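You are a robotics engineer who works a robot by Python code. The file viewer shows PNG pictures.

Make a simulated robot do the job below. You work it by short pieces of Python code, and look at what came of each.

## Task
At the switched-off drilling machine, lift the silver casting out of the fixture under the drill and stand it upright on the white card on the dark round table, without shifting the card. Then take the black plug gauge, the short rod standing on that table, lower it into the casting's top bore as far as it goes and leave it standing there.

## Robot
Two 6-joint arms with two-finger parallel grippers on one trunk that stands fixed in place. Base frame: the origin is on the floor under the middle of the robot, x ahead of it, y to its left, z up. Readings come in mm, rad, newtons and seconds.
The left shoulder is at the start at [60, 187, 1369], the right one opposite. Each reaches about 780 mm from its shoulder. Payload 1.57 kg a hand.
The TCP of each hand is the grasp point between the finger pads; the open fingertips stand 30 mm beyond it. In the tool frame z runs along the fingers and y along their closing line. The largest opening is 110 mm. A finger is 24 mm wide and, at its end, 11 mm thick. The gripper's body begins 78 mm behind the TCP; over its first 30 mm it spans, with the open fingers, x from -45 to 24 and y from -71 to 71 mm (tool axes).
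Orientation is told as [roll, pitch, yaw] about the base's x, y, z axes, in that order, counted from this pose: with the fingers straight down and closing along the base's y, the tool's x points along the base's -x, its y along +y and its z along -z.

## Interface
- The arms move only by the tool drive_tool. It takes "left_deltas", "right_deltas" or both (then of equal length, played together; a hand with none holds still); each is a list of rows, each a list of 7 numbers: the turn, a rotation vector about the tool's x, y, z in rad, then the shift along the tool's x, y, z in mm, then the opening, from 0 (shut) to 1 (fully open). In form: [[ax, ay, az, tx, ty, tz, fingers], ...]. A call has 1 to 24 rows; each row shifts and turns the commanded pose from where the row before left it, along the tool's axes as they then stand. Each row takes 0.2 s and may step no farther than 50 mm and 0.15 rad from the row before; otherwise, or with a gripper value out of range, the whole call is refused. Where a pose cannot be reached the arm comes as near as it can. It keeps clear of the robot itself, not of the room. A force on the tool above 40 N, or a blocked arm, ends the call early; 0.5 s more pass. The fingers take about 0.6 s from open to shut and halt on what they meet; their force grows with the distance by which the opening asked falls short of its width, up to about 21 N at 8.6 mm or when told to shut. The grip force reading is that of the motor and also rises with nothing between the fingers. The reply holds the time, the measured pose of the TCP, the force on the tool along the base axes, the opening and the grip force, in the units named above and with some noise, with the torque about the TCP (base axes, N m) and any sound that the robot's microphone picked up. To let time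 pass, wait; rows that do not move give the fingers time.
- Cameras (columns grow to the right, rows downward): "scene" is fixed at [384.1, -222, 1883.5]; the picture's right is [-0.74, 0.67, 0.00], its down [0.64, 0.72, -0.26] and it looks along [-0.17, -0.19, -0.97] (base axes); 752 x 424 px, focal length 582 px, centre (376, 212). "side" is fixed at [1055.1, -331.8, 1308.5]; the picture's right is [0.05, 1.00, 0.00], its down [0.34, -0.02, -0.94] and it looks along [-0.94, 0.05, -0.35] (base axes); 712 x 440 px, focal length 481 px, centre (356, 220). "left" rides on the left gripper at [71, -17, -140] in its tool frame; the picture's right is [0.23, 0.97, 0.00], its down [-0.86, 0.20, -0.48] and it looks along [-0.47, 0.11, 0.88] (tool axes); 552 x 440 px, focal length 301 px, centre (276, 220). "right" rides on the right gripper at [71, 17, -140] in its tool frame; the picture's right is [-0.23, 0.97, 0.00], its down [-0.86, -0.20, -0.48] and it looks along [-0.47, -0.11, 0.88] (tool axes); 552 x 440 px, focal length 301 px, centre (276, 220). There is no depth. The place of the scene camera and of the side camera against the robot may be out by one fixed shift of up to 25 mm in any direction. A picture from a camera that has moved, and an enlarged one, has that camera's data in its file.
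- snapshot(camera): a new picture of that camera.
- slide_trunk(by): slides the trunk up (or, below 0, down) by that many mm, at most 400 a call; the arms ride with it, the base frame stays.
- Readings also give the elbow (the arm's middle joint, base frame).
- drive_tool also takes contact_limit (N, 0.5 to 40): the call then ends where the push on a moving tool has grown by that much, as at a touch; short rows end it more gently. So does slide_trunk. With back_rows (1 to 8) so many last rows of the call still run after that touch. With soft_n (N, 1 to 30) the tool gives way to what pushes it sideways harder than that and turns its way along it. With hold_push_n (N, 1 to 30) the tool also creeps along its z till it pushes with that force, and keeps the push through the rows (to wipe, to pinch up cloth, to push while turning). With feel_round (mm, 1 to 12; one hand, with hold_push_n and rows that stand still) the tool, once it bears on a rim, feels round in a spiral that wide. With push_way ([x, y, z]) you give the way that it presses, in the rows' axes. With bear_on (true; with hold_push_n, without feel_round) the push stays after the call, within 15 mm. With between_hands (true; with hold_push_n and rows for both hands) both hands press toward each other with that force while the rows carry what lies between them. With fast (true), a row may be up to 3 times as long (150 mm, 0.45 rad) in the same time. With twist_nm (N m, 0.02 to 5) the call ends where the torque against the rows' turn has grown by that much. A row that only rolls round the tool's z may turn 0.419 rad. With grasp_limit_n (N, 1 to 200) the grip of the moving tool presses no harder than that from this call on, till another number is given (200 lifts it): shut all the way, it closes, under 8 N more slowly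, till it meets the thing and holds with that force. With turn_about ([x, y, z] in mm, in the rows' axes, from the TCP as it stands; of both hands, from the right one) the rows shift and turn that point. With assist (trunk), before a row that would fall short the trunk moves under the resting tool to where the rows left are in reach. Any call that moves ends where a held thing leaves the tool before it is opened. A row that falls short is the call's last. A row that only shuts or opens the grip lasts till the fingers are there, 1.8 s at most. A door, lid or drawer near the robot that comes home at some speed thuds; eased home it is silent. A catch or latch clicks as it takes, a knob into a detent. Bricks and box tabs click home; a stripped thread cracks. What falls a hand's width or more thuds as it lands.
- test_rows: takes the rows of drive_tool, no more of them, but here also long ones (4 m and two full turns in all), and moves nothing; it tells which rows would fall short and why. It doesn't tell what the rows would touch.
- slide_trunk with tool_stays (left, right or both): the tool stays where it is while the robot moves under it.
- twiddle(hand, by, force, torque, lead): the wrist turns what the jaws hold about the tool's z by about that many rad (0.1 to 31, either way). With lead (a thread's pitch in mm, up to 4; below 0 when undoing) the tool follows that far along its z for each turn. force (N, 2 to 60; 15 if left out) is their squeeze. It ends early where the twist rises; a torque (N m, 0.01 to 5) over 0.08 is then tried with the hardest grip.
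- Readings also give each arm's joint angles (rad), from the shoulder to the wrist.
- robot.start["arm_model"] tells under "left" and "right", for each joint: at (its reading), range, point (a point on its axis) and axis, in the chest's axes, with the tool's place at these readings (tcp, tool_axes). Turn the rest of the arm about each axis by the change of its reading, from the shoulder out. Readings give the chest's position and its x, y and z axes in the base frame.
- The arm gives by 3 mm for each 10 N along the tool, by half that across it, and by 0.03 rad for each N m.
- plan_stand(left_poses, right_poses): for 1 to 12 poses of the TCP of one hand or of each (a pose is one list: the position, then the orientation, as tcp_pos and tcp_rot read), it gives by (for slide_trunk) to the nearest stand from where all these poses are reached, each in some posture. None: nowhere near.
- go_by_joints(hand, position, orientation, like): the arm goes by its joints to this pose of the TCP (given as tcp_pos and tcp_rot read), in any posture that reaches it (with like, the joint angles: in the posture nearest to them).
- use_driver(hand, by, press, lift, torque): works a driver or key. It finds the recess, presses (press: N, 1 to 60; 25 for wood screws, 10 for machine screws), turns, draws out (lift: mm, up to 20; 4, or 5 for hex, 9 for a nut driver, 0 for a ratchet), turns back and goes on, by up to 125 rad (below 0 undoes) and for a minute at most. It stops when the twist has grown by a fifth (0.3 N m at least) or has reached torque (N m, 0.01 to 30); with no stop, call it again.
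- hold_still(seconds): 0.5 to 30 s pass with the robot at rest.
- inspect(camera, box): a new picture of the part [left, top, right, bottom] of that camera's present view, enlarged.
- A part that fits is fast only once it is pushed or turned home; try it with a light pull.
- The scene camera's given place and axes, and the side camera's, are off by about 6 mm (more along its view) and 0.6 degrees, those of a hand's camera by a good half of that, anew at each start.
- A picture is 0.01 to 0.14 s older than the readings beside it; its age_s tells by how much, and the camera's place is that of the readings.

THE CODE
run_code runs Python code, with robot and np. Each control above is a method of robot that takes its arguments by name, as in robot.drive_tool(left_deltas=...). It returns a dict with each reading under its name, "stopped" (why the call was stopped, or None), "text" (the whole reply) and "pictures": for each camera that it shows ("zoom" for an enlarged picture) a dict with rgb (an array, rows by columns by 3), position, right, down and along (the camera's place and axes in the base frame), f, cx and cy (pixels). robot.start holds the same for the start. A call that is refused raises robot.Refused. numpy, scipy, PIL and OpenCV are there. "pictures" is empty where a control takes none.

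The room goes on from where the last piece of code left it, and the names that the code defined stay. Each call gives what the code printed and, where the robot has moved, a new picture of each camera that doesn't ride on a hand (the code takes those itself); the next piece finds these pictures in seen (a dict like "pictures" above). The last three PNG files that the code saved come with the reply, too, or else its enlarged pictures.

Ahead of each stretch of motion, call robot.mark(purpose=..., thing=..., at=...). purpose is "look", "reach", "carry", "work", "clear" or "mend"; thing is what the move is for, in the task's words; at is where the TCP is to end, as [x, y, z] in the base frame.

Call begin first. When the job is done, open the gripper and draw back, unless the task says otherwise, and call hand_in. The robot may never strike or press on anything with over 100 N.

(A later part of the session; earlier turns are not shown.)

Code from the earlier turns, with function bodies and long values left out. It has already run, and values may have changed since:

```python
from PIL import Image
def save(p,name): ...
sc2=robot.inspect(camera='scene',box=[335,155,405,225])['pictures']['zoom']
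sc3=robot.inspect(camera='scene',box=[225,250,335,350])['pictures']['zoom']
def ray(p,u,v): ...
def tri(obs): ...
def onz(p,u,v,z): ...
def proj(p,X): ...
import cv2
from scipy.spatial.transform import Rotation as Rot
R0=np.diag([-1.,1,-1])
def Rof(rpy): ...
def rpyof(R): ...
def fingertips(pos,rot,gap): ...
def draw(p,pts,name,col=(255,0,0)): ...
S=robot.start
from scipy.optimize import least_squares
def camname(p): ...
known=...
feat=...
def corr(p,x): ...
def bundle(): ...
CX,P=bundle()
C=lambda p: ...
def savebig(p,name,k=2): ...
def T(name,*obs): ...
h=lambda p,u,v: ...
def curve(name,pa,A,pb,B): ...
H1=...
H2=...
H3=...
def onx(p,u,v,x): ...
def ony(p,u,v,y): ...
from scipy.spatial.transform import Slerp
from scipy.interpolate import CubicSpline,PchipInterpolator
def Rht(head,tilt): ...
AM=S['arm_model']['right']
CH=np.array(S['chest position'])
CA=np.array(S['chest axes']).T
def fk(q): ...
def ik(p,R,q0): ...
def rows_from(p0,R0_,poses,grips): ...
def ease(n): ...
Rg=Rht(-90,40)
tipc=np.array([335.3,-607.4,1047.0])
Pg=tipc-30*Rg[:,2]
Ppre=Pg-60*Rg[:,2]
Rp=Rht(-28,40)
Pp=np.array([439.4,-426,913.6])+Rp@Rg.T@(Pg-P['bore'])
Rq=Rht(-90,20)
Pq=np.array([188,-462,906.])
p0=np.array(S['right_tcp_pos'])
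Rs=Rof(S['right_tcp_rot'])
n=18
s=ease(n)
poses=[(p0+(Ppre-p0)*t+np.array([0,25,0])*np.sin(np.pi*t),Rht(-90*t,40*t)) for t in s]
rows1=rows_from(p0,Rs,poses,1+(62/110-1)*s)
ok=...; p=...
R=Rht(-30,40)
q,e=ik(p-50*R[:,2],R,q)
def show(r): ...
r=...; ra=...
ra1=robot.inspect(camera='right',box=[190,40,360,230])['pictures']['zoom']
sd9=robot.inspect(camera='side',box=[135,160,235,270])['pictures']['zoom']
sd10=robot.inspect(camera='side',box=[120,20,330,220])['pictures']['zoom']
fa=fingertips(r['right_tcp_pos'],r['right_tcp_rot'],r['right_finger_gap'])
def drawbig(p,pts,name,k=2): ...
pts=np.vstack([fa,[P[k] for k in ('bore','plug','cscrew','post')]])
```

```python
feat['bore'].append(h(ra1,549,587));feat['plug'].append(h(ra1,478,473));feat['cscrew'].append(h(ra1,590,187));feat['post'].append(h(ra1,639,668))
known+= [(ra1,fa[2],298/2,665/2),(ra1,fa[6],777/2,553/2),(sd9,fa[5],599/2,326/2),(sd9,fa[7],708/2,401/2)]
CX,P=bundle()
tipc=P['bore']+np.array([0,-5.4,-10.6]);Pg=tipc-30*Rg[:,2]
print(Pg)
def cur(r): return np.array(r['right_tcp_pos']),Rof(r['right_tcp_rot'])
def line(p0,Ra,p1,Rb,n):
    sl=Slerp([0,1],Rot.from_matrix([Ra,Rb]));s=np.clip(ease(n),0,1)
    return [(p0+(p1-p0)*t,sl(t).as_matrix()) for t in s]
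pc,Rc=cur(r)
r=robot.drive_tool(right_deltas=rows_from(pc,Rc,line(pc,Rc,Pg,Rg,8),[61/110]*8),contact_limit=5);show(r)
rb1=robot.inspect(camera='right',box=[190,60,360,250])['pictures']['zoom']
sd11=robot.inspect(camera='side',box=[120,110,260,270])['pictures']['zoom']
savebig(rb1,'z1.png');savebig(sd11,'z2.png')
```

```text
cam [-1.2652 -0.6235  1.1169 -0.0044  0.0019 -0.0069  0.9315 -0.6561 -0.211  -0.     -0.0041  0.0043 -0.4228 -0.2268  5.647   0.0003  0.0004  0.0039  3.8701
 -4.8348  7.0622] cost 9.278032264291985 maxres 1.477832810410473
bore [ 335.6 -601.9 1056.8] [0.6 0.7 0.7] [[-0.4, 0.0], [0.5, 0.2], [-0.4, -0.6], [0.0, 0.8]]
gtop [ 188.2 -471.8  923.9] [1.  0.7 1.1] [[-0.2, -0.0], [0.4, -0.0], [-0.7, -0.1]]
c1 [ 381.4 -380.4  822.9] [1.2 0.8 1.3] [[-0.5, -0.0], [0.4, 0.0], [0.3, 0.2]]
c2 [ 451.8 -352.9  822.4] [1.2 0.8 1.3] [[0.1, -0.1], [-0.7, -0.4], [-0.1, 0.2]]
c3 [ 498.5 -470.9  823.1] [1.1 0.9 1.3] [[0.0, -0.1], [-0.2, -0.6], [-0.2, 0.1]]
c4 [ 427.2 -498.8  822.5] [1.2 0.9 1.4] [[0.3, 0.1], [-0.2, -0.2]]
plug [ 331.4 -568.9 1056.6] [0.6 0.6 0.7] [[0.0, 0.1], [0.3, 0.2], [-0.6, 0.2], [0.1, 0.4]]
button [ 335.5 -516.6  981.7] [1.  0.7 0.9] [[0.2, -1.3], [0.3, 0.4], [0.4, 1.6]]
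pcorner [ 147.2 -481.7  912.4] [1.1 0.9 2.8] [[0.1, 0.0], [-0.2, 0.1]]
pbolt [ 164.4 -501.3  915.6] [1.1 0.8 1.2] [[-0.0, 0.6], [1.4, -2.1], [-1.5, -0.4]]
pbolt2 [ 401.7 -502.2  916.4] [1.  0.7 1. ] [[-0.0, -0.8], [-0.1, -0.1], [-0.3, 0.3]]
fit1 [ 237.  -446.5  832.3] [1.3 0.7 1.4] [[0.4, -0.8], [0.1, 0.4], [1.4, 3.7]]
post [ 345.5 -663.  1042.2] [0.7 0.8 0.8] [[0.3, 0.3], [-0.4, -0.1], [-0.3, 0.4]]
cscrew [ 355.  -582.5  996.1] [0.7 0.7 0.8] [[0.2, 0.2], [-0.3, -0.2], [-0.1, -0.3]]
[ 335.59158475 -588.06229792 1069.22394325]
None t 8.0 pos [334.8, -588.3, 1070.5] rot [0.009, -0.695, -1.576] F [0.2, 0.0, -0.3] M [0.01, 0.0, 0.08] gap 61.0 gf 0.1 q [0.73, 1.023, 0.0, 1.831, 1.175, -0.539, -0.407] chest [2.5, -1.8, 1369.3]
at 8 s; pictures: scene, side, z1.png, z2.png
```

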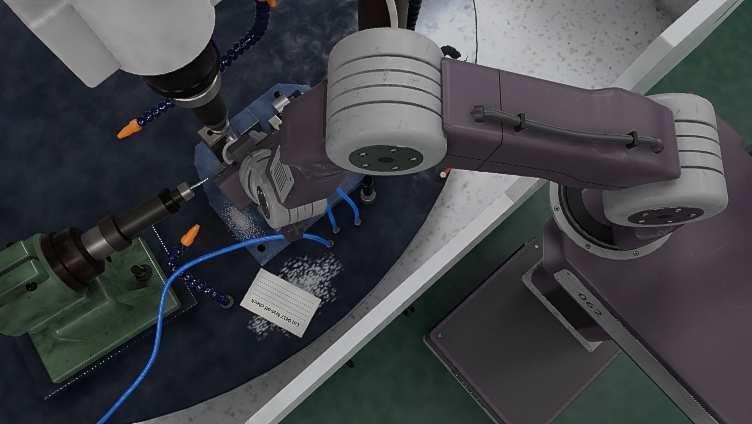

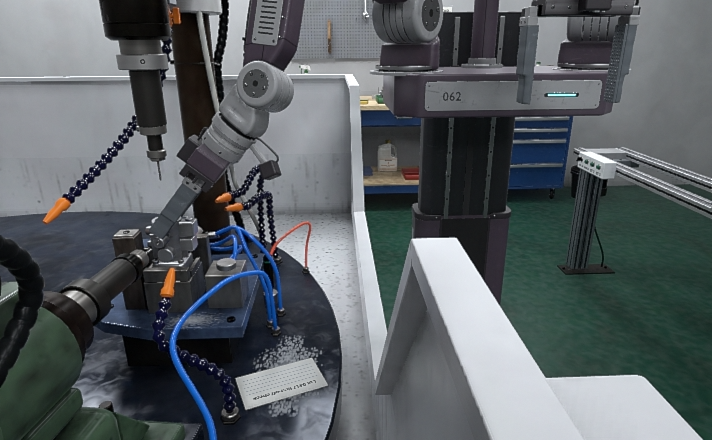

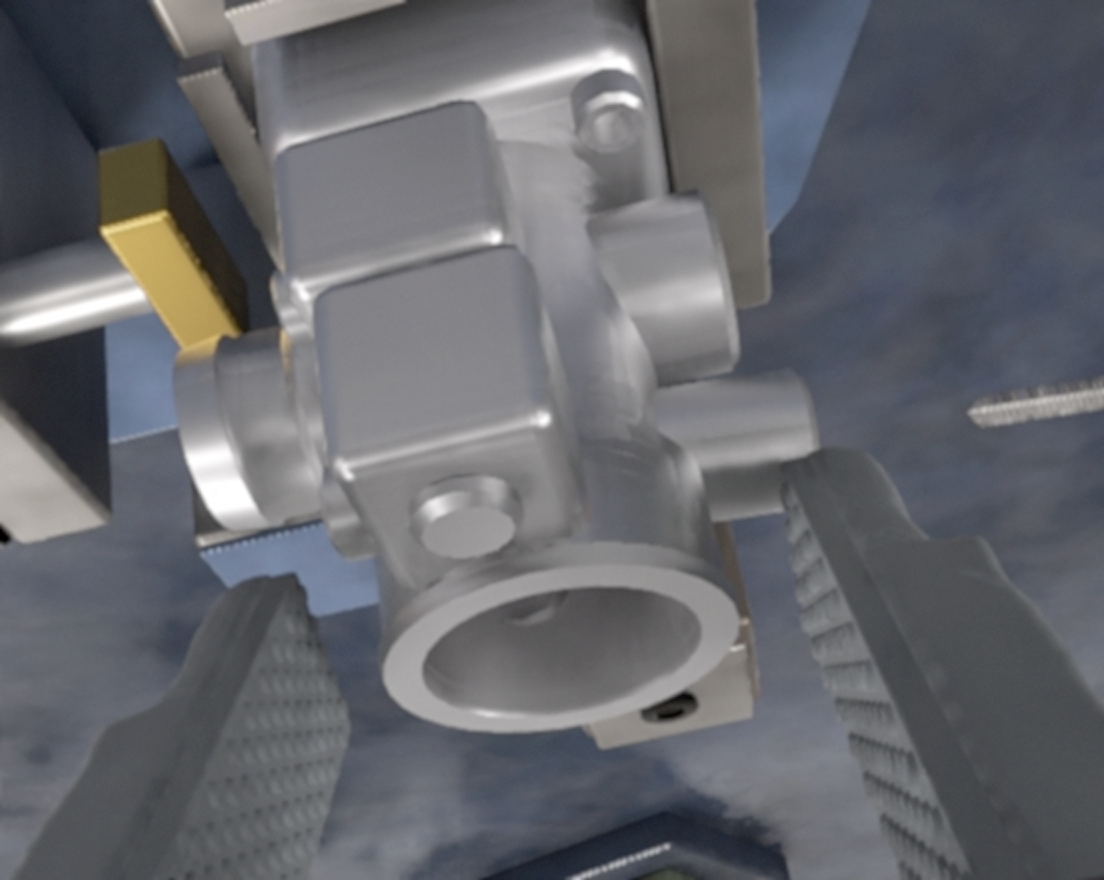

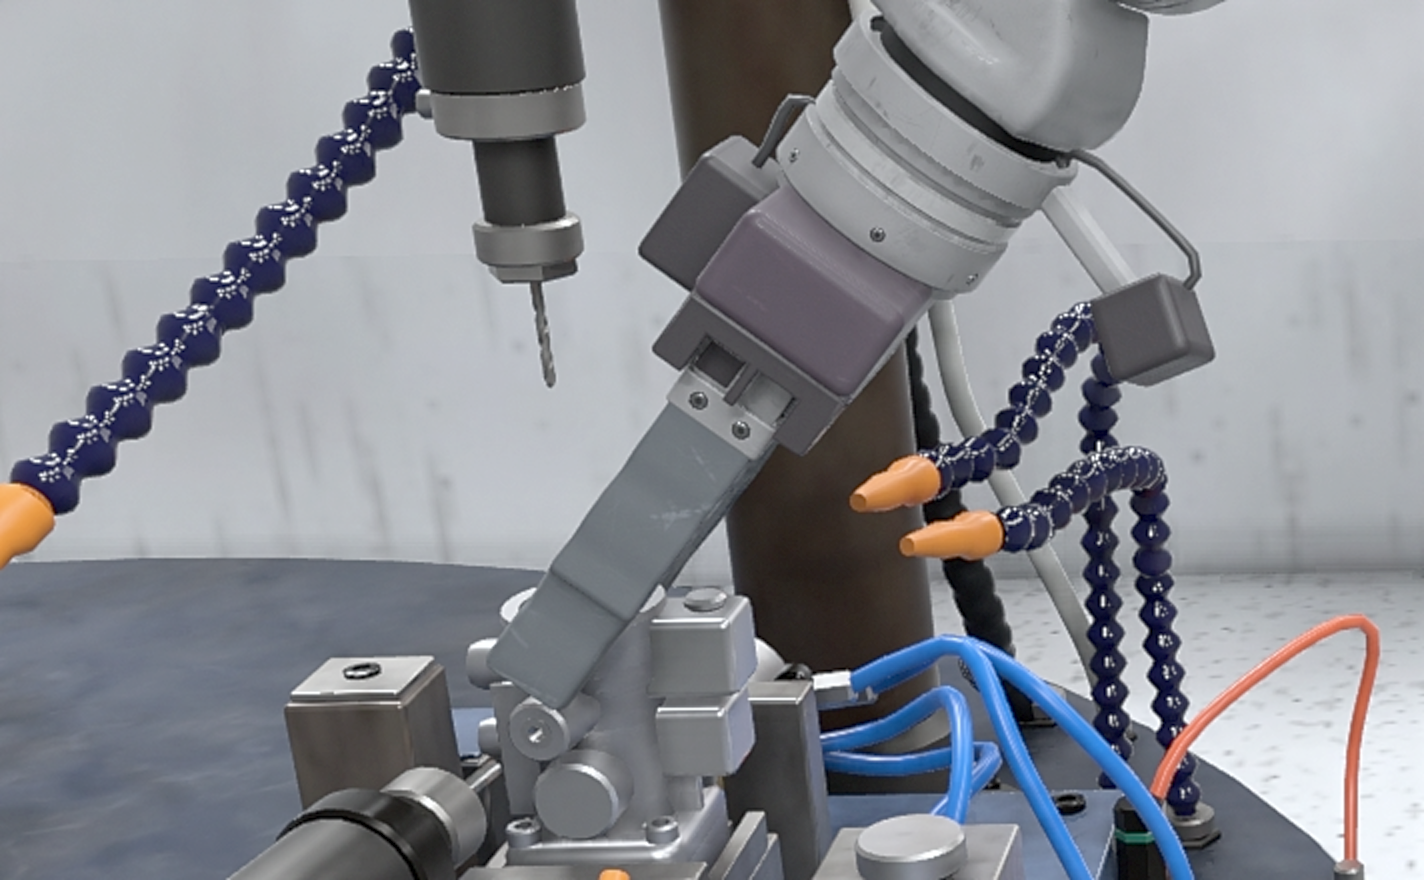

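```python
r=robot.drive_tool(right_deltas=[[0,0,0,0,0.5,1.0,50/110],[0,0,0,0,0,0,0]]);show(r);print(r['text'])
rG=r
rb2=robot.inspect(camera='right',box=[190,60,360,250])['pictures']['zoom']
rb2f=robot.snapshot(camera='right')['pictures']['right']
sd12=robot.inspect(camera='side',box=[130,185,230,295])['pictures']['zoom']
savebig(rb2,'z1.png');savebig(sd12,'z2.png')
```

```text
None t 9.5 pos [335.3, -589.7, 1069.8] rot [0.01, -0.698, -1.577] F [-1.0, -1.7, 3.8] M [-0.09, -0.03, -0.03] gap 43.6 gf 20.8 q [0.733, 1.028, 0.0, 1.824, 1.176, -0.539, -0.41] chest [2.2, -1.6, 1369.3]
time_s: 9.5
left_tcp_pos: [406.4, -19.8, 1269.0]
left_tcp_rot: [0.0, -0.002, 0.001]
left_force: [-0.5, -0.5, 0.8]
left_ft_torque: [0.01, 0.0, -0.01]
left_finger_gap: 110.0
left_grip_force: 0.1
left_joint angles: [-0.534, 0.496, 0.0, 1.581, -0.002, 1.065, 0.538]
left_elbow: [203.7, 104.3, 1604.4]
right_tcp_pos: [335.3, -589.7, 1069.8]
right_tcp_rot: [0.01, -0.698, -1.577]
right_force: [-1.0, -1.7, 3.8]
right_ft_torque: [-0.09, -0.03, -0.03]
right_finger_gap: 43.6
right_grip_force: 20.8
right_joint angles: [0.733, 1.028, 0.0, 1.824, 1.176, -0.539, -0.41]
right_elbow: [253.4, -363.0, 1488.0]
right joints allow a turn about the tool's z of: [3.316, -2.618]
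trunk travel left (down, up): [-897.0, 93.0]
chest position: [2.2, -1.6, 1369.3]
chest axes: [[1.0, 0.0, -0.001], [0.0, 1.0, 0.0015], [0.001, -0.0015, 1.0]]
at 10 s; pictures: scene, side, z1.png, z2.png
```

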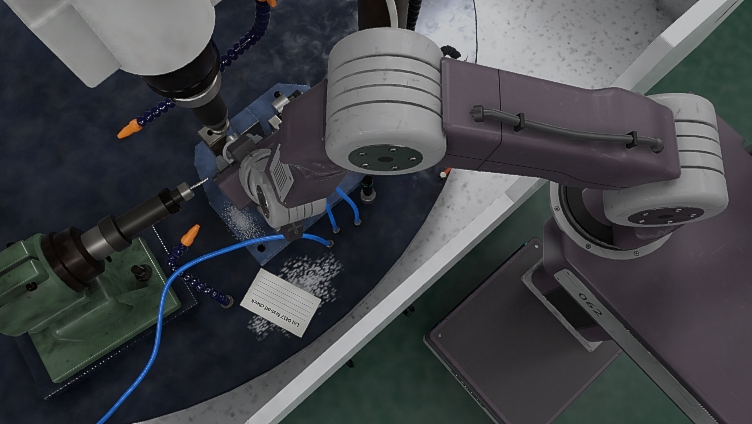

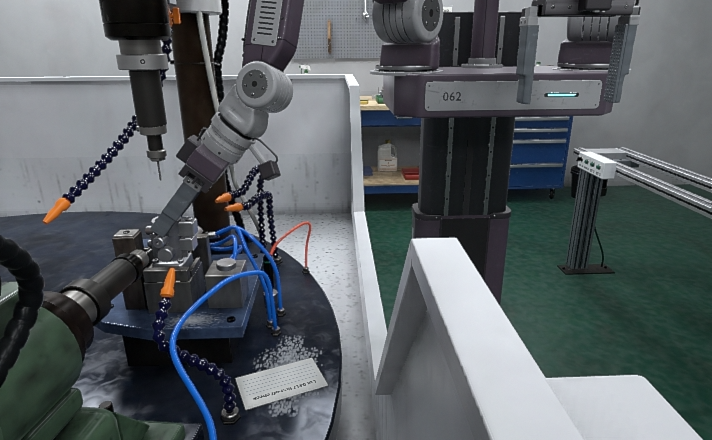

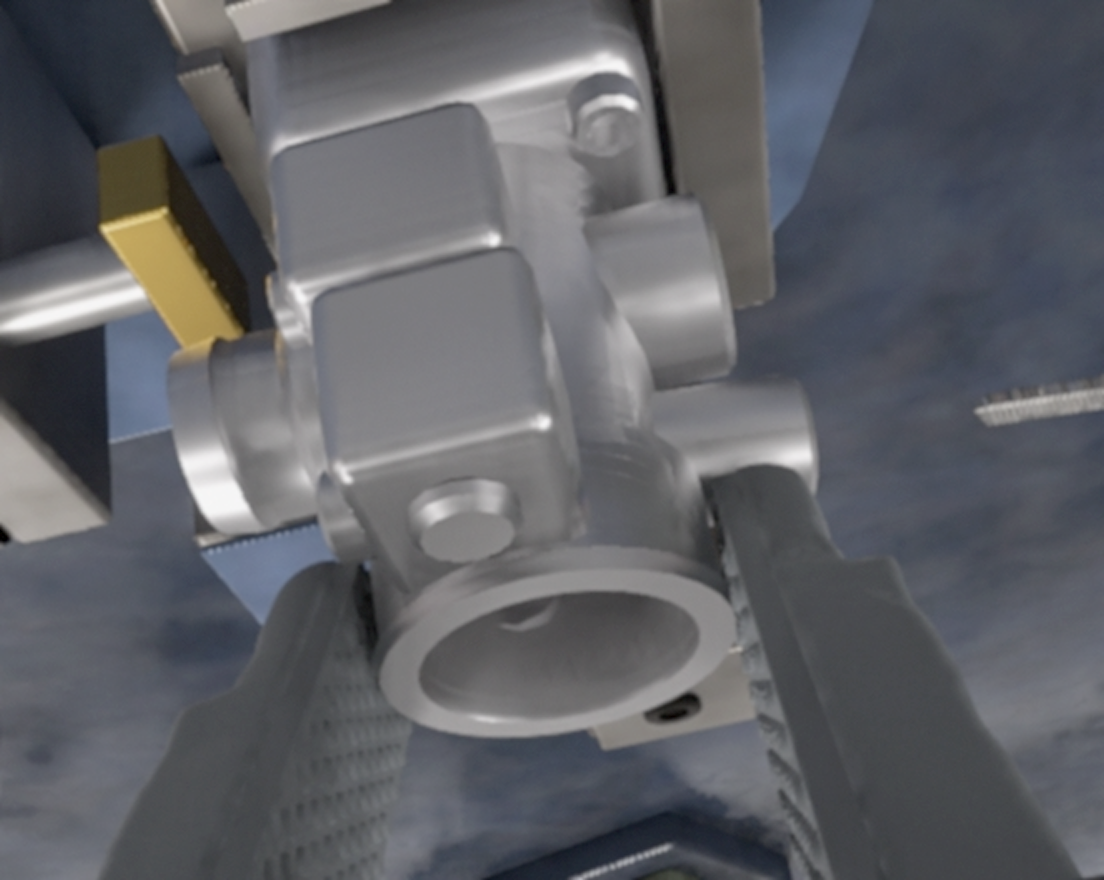

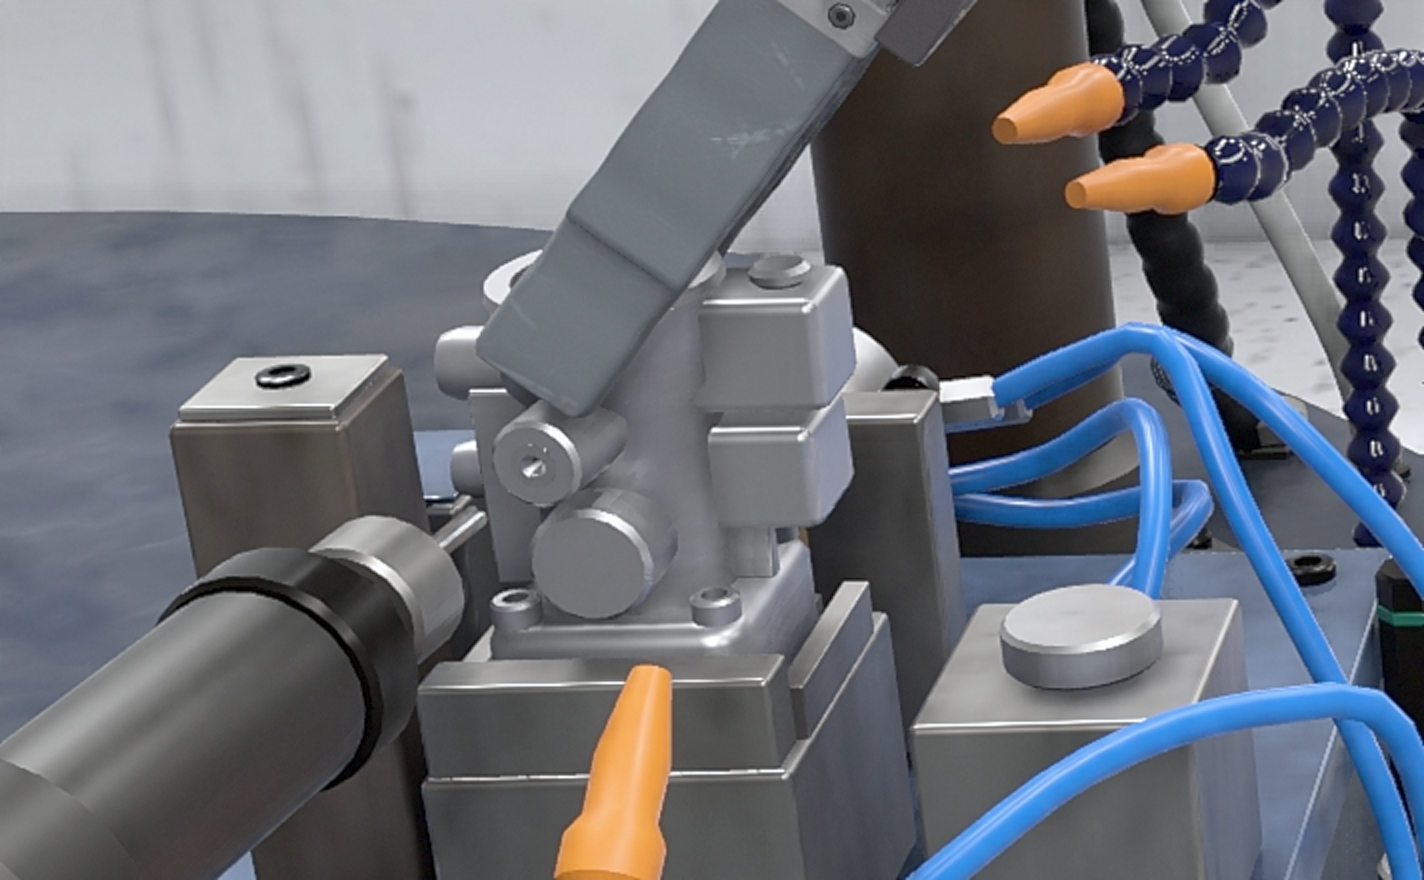

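```python
card=np.mean([P[k] for k in ('c1','c2','c3','c4')],0);print(card)
pG,RG=cur(rG)
robot.mark(purpose='carry',thing='silver casting',at=[429,-420,925])
pc,Rc=cur(r)
r=robot.drive_tool(right_deltas=rows_from(pc,Rc,line(pc,Rc,pc+[0,1,30],Rc,6),[0]*6),contact_limit=18);show(r)
rb3=robot.inspect(camera='right',box=[190,60,360,250])['pictures']['zoom']
sd13=robot.inspect(camera='side',box=[130,185,230,295])['pictures']['zoom']
savebig(rb3,'z1.png');savebig(sd13,'z2.png')
```

```text
[ 439.75781057 -425.74635327  822.71053173]
None t 11.2 pos [333.6, -586.6, 1099.1] rot [0.006, -0.692, -1.574] F [-0.9, 0.6, -2.4] M [0.06, 0.0, 0.0] gap 43.6 gf 21.7 q [0.728, 0.927, 0.0, 1.874, 1.269, -0.52, -0.513] chest [2.5, -1.8, 1369.2]
at 11 s; pictures: scene, side, z1.png, z2.png
```

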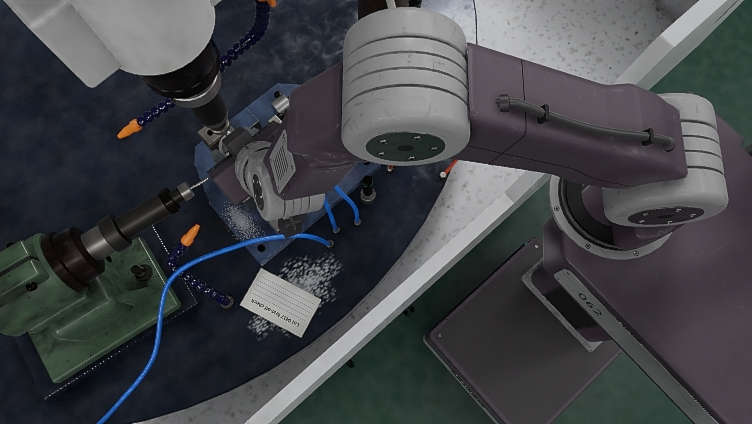

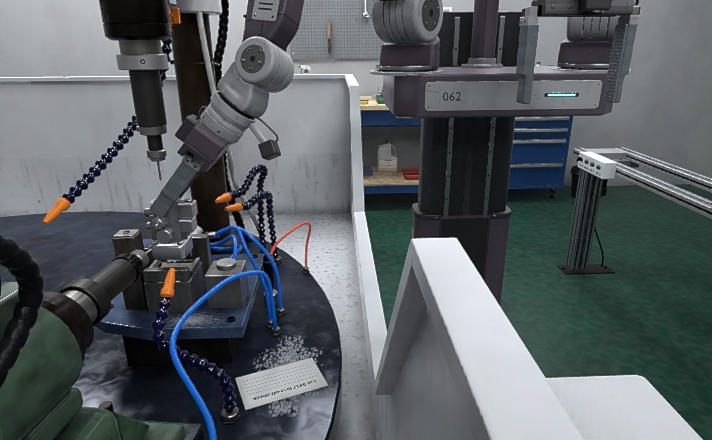

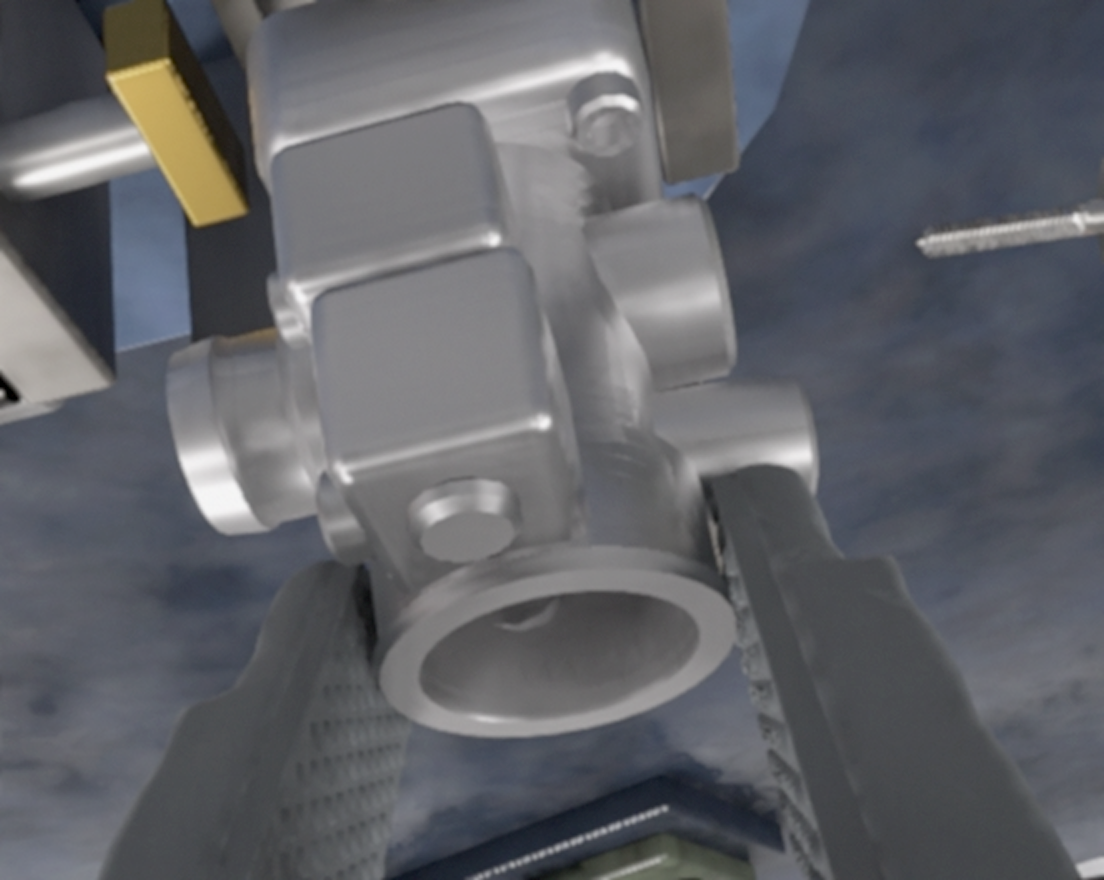

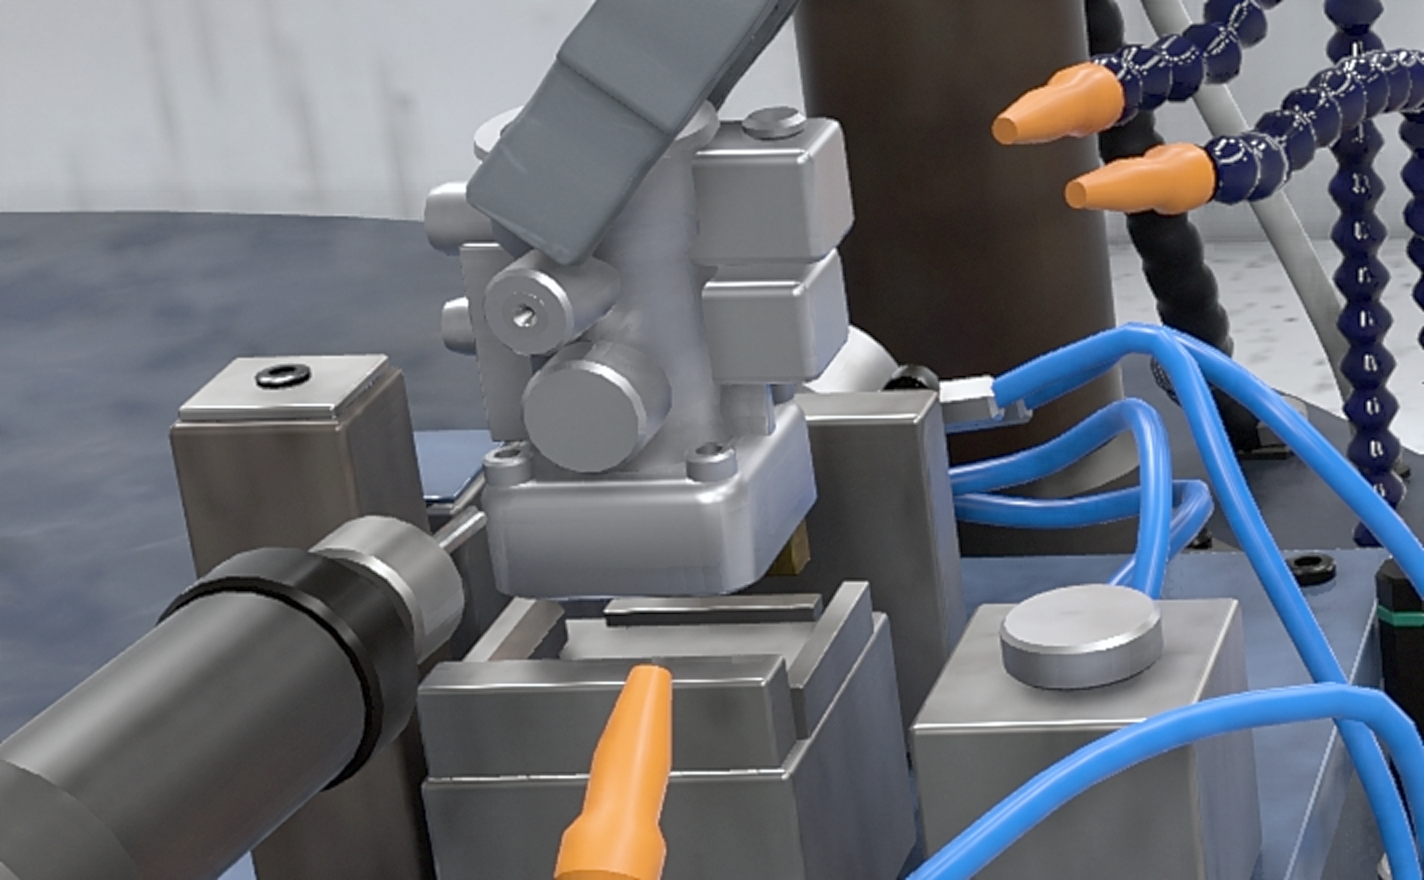

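```python
print('base bottom',onx(C(sd13),620/2,598/2,358))
def boxpts(lo,hi,st=6):
    g=np.meshgrid(*[np.linspace(a,b,max(2,int((b-a)/st)+2)) for a,b in zip(lo,hi)],indexing='ij');p=np.stack(g,-1).reshape(-1,3)
    return p[(np.isclose(p,lo)|np.isclose(p,hi)).any(1)]
def handpts(gap):
    w=max(56,gap/2+17)
    return np.vstack([boxpts([-12,gap/2,0],[12,gap/2+11,30],3),boxpts([-12,-gap/2-11,0],[12,-gap/2,30],3),boxpts([-13,gap/2,-78],[13,gap/2+16,0],4),boxpts([-13,-gap/2-16,-78],[13,-gap/2,0],4),
      boxpts([-24,-w,-125],[24,w,-78]),boxpts([-45,-18,-120],[-24,18,-83]),boxpts([-36,-36,-243],[36,36,-125],10),boxpts([58,-8,-172],[96,44,-130])])
def dense(Hs):
    s=np.r_[0,np.cumsum(np.linalg.norm(np.diff(Hs,axis=0),axis=1))];return CubicSpline(s,Hs)(np.arange(0,s[-1],3))
from scipy.spatial import cKDTree
tubes={'h1':(dense(H1),4),'h2':(dense(H2),4),'h3':(dense(H3),4),
 'loc2':(dense(np.array([[204.5,-540,1028.7],[169,-519,1021],[90,-503,1010],[14,-487,995]])),10),
 'loc1':(dense(np.array([[207,-554,1045],[169,-540,1043],[90,-515,1052],[21,-496,1059]])),10),
 'loc3':(dense(np.array([[451,-562,1027],[483,-562,1004],[510,-555,950],[522,-520,900],onz(C(sc3),155,220,830)])),11),
 'red':(dense(np.array([onz(C(sc2),497,78,832),[100,-455,890],[31,-398,930]])),4)}
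boxes={'wall':([-500,-295,0],[900,-272,961]),'plate':([147,-720,892],[420,-482,912]),'blk':([305,-545,912],[366,-490,982]),'nest':([300,-640,912],[372,-566,986]),'spindle':([315,-622,1150],[357,-580,1400])}
def clear(poses,loc):
    out={}
    W=np.vstack([p+loc@R.T for p,R in poses])
    for n,(c,rad) in tubes.items(): out[n]=round(float(cKDTree(c).query(W)[0].min()-rad),1)
    for n,(lo,hi) in boxes.items(): out[n]=round(float(np.linalg.norm(np.maximum(0,np.maximum(np.array(lo)-W,W-hi)),axis=1).min()),1)
    return out
def sub(poses,k=4):
    o=[]
    for (a,Ra),(b,Rb) in zip(poses[:-1],poses[1:]): o+=line(a,Ra,b,Rb,k)
    return o
boreG=P['bore']+[-0.5,0,0]
castW=np.vstack([boxpts([-26,-26,-90],[26,26,-62]),boxpts([-43,-13,-53],[35,15,-17]),boxpts([-22,-32,-52],[22,42,0])])+boreG
castL=(castW-pG)@RG;boreL=RG.T@(boreG-pG)
def Rz(a): return Rot.from_euler('z',a,degrees=True).as_matrix()
def spline(W,n):
    W=np.array(W,float);s=np.r_[0,np.cumsum(np.linalg.norm(np.diff(W[:,:3],axis=0),axis=1))]
    return PchipInterpolator(s,W)(ease(n)*s[-1])
pc,Rc=cur(r);b0=pc+Rc@boreL
Wp=spline([[*b0,0],[338,-555,1097,4],[356,-498,1104,18],[392,-443,1094,37],[429,-423,1048,53],[card[0],card[1],980,60],[card[0],card[1],926,60]],20)
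poses=[(w[:3]-Rz(w[3])@RG@boreL,Rz(w[3])@RG) for w in Wp]
c1_=clear(sub([(pc,Rc)]+poses),handpts(44));c2_=clear(sub([(pc,Rc)]+poses),castL)
pe=(poses[-1][0]-[0,0,15],poses[-1][1]);c3_=clear([pe],handpts(60))
print(c1_,c2_,c3_,sep='\n')
rows=rows_from(pc,Rc,poses,[0]*20);print(np.linalg.norm(np.array(rows)[:,:3],axis=1).max())
t=robot.test_rows(right_deltas=rows)['text'];print(t)
if min(list(c1_.values())+list(c2_.values())+list(c3_.values()))>7 and 'every row' in t:
    r=robot.drive_tool(right_deltas=rows);show(r);print(poses[-1][0],rpyof(poses[-1][1]))
    rb4=robot.inspect(camera='right',box=[190,60,360,250])['pictures']['zoom']
    rc=robot.snapshot(camera='right')['pictures']['right']
    sd14=robot.inspect(camera='side',box=[200,230,400,420])['pictures']['zoom']
    savebig(rb4,'z1.png');savebig(sd14,'z2.png');savebig(rc,'z3.png')
```

```text
base bottom [ 358.  -600.3  998. ]
{'h1': 95.9, 'h2': 89.1, 'h3': 32.2, 'loc2': 103.2, 'loc1': 91.9, 'loc3': 84.6, 'red': 228.5, 'wall': 18.1, 'plate': 26.5, 'blk': 48.4, 'nest': 82.5, 'spindle': 12.9}
{'h1': 71.6, 'h2': 55.3, 'h3': 23.2, 'loc2': 80.1, 'loc1': 75.1, 'loc3': 55.7, 'red': 245.7, 'wall': 88.1, 'plate': 15.7, 'blk': 20.9, 'nest': 10.2, 'spindle': 50.7}
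{'h1': 90.9, 'h2': 83.7, 'h3': 25.1, 'loc2': 155.9, 'loc1': 167.8, 'loc3': 87.4, 'red': 222.6, 'wall': 8.2, 'plate': 17.9, 'blk': 41.7, 'nest': 110.3, 'spindle': 183.1}
0.12444078348769892
every row is in reach
None t 15.7 pos [428.8, -423.6, 937.4] rot [0.006, -0.702, -0.532] F [0.9, 0.1, -1.5] M [0.01, 0.0, 0.0] gap 43.6 gf 21.4 q [0.588, 1.422, 0.0, 1.887, -0.052, -0.873, -0.009] chest [2.8, -1.6, 1369.2]
[ 429.256735   -419.44289726  938.95739004] [ 0.01       -0.698      -0.52980245]
at 16 s; pictures: scene, side, z1.png, z2.png, z3.png
```

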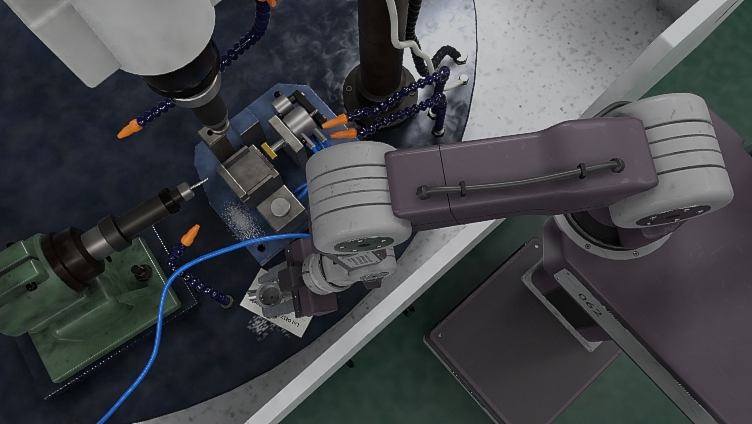

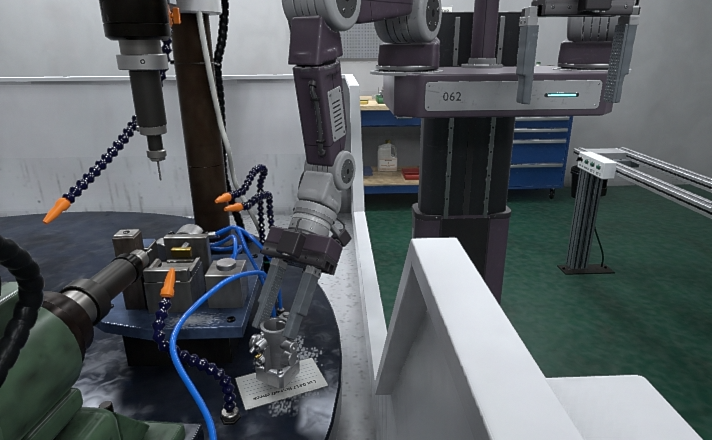

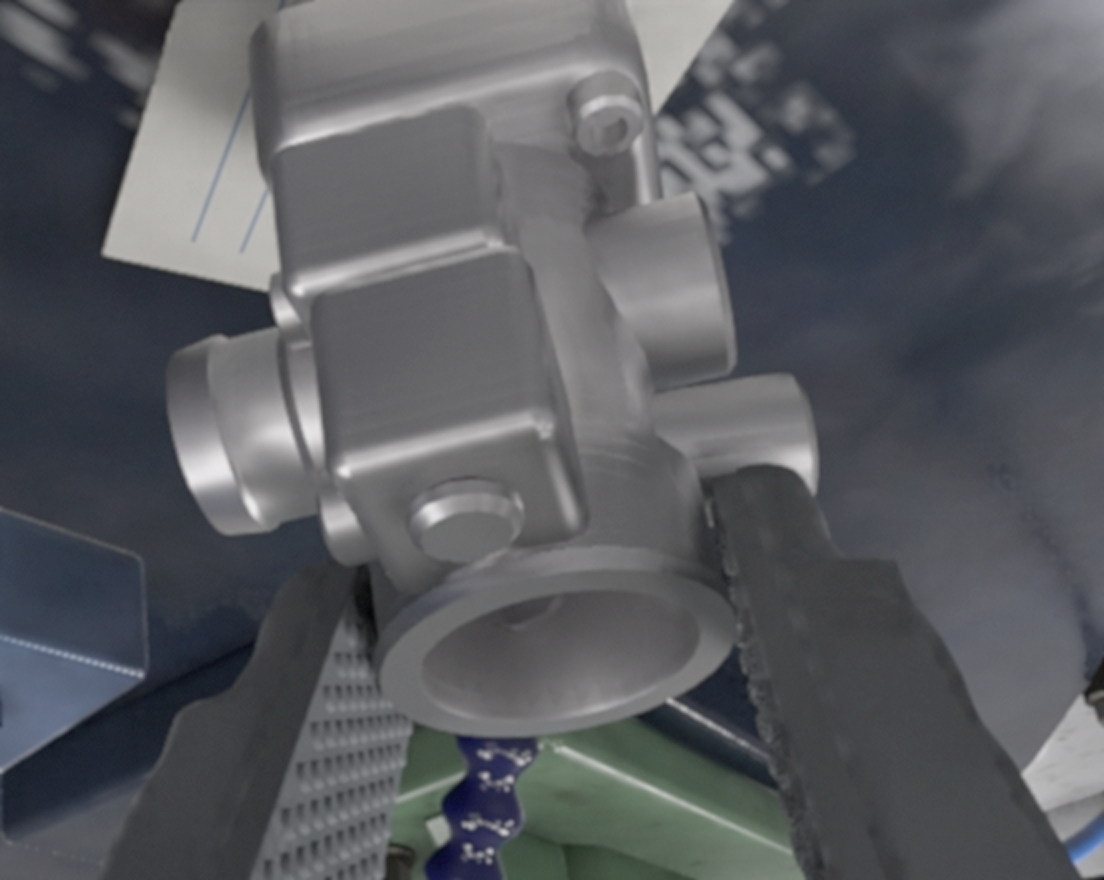

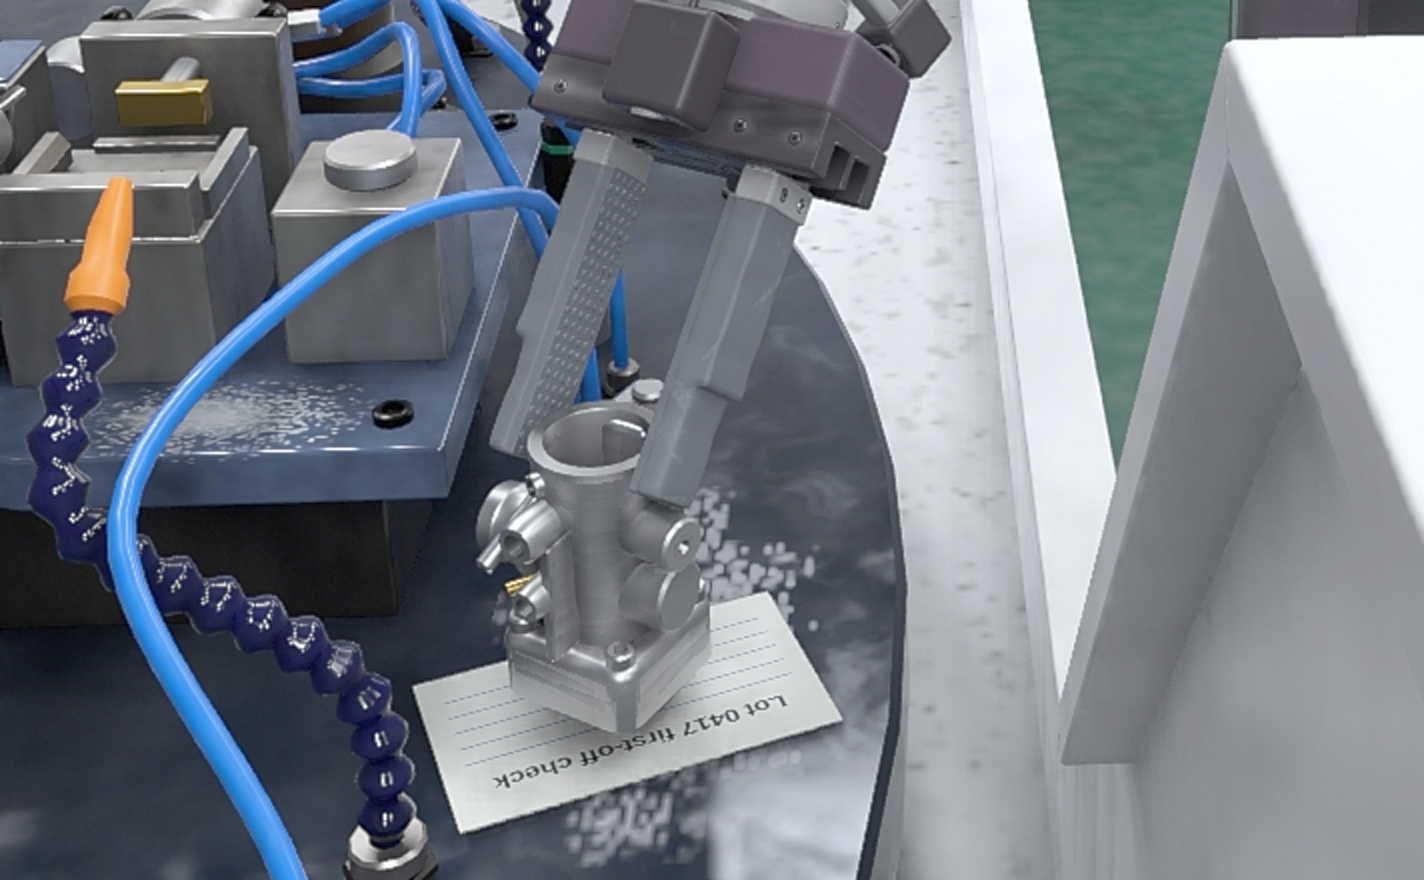

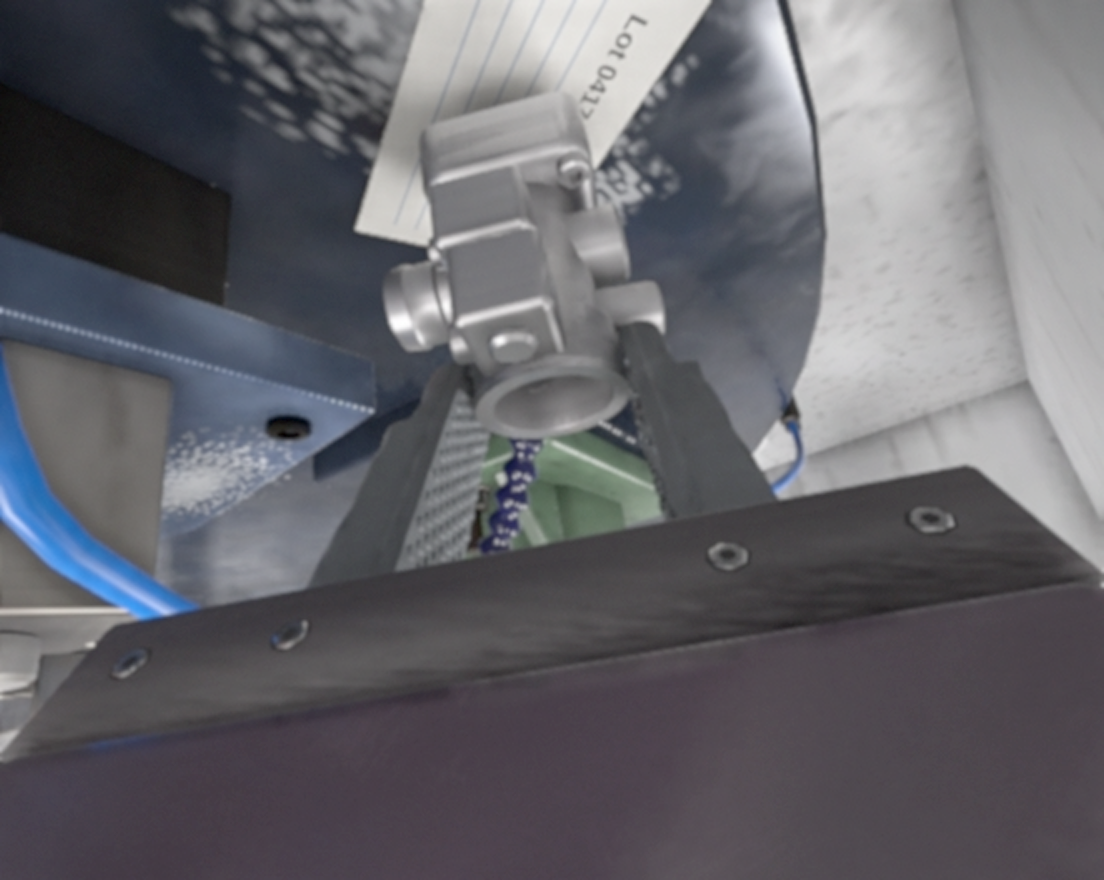

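```python
pc,Rc=cur(r)
dz=np.cumsum([3,4,3,1.5]+[0.7]*10)
poses=[(pc+[0,min(d/10,1)*1.0,-d],Rc) for d in dz]
r=robot.drive_tool(right_deltas=rows_from(pc,Rc,poses,[0]*len(dz)),contact_limit=3);show(r)
sd15=robot.inspect(camera='side',box=[215,320,345,430])['pictures']['zoom']
rd=robot.inspect(camera='right',box=[150,0,400,230])['pictures']['zoom']
savebig(sd15,'z1.png');savebig(rd,'z2.png')
```

```text
stopped in row 11 (right hand): the force on the tool changed by as much as was asked; the commanded pose now lies on the row's line, as far along as the tool got t 18.3 pos [430.5, -420.9, 923.8] rot [0.006, -0.702, -0.532] F [-0.9, 0.1, -1.8] M [0.01, -0.01, -0.02] gap 43.6 gf 20.7 q [0.579, 1.473, 0.0, 1.836, -0.047, -0.871, -0.007] chest [3.6, -2.1, 1368.0]
at 18 s; pictures: scene, side, z1.png, z2.png
```

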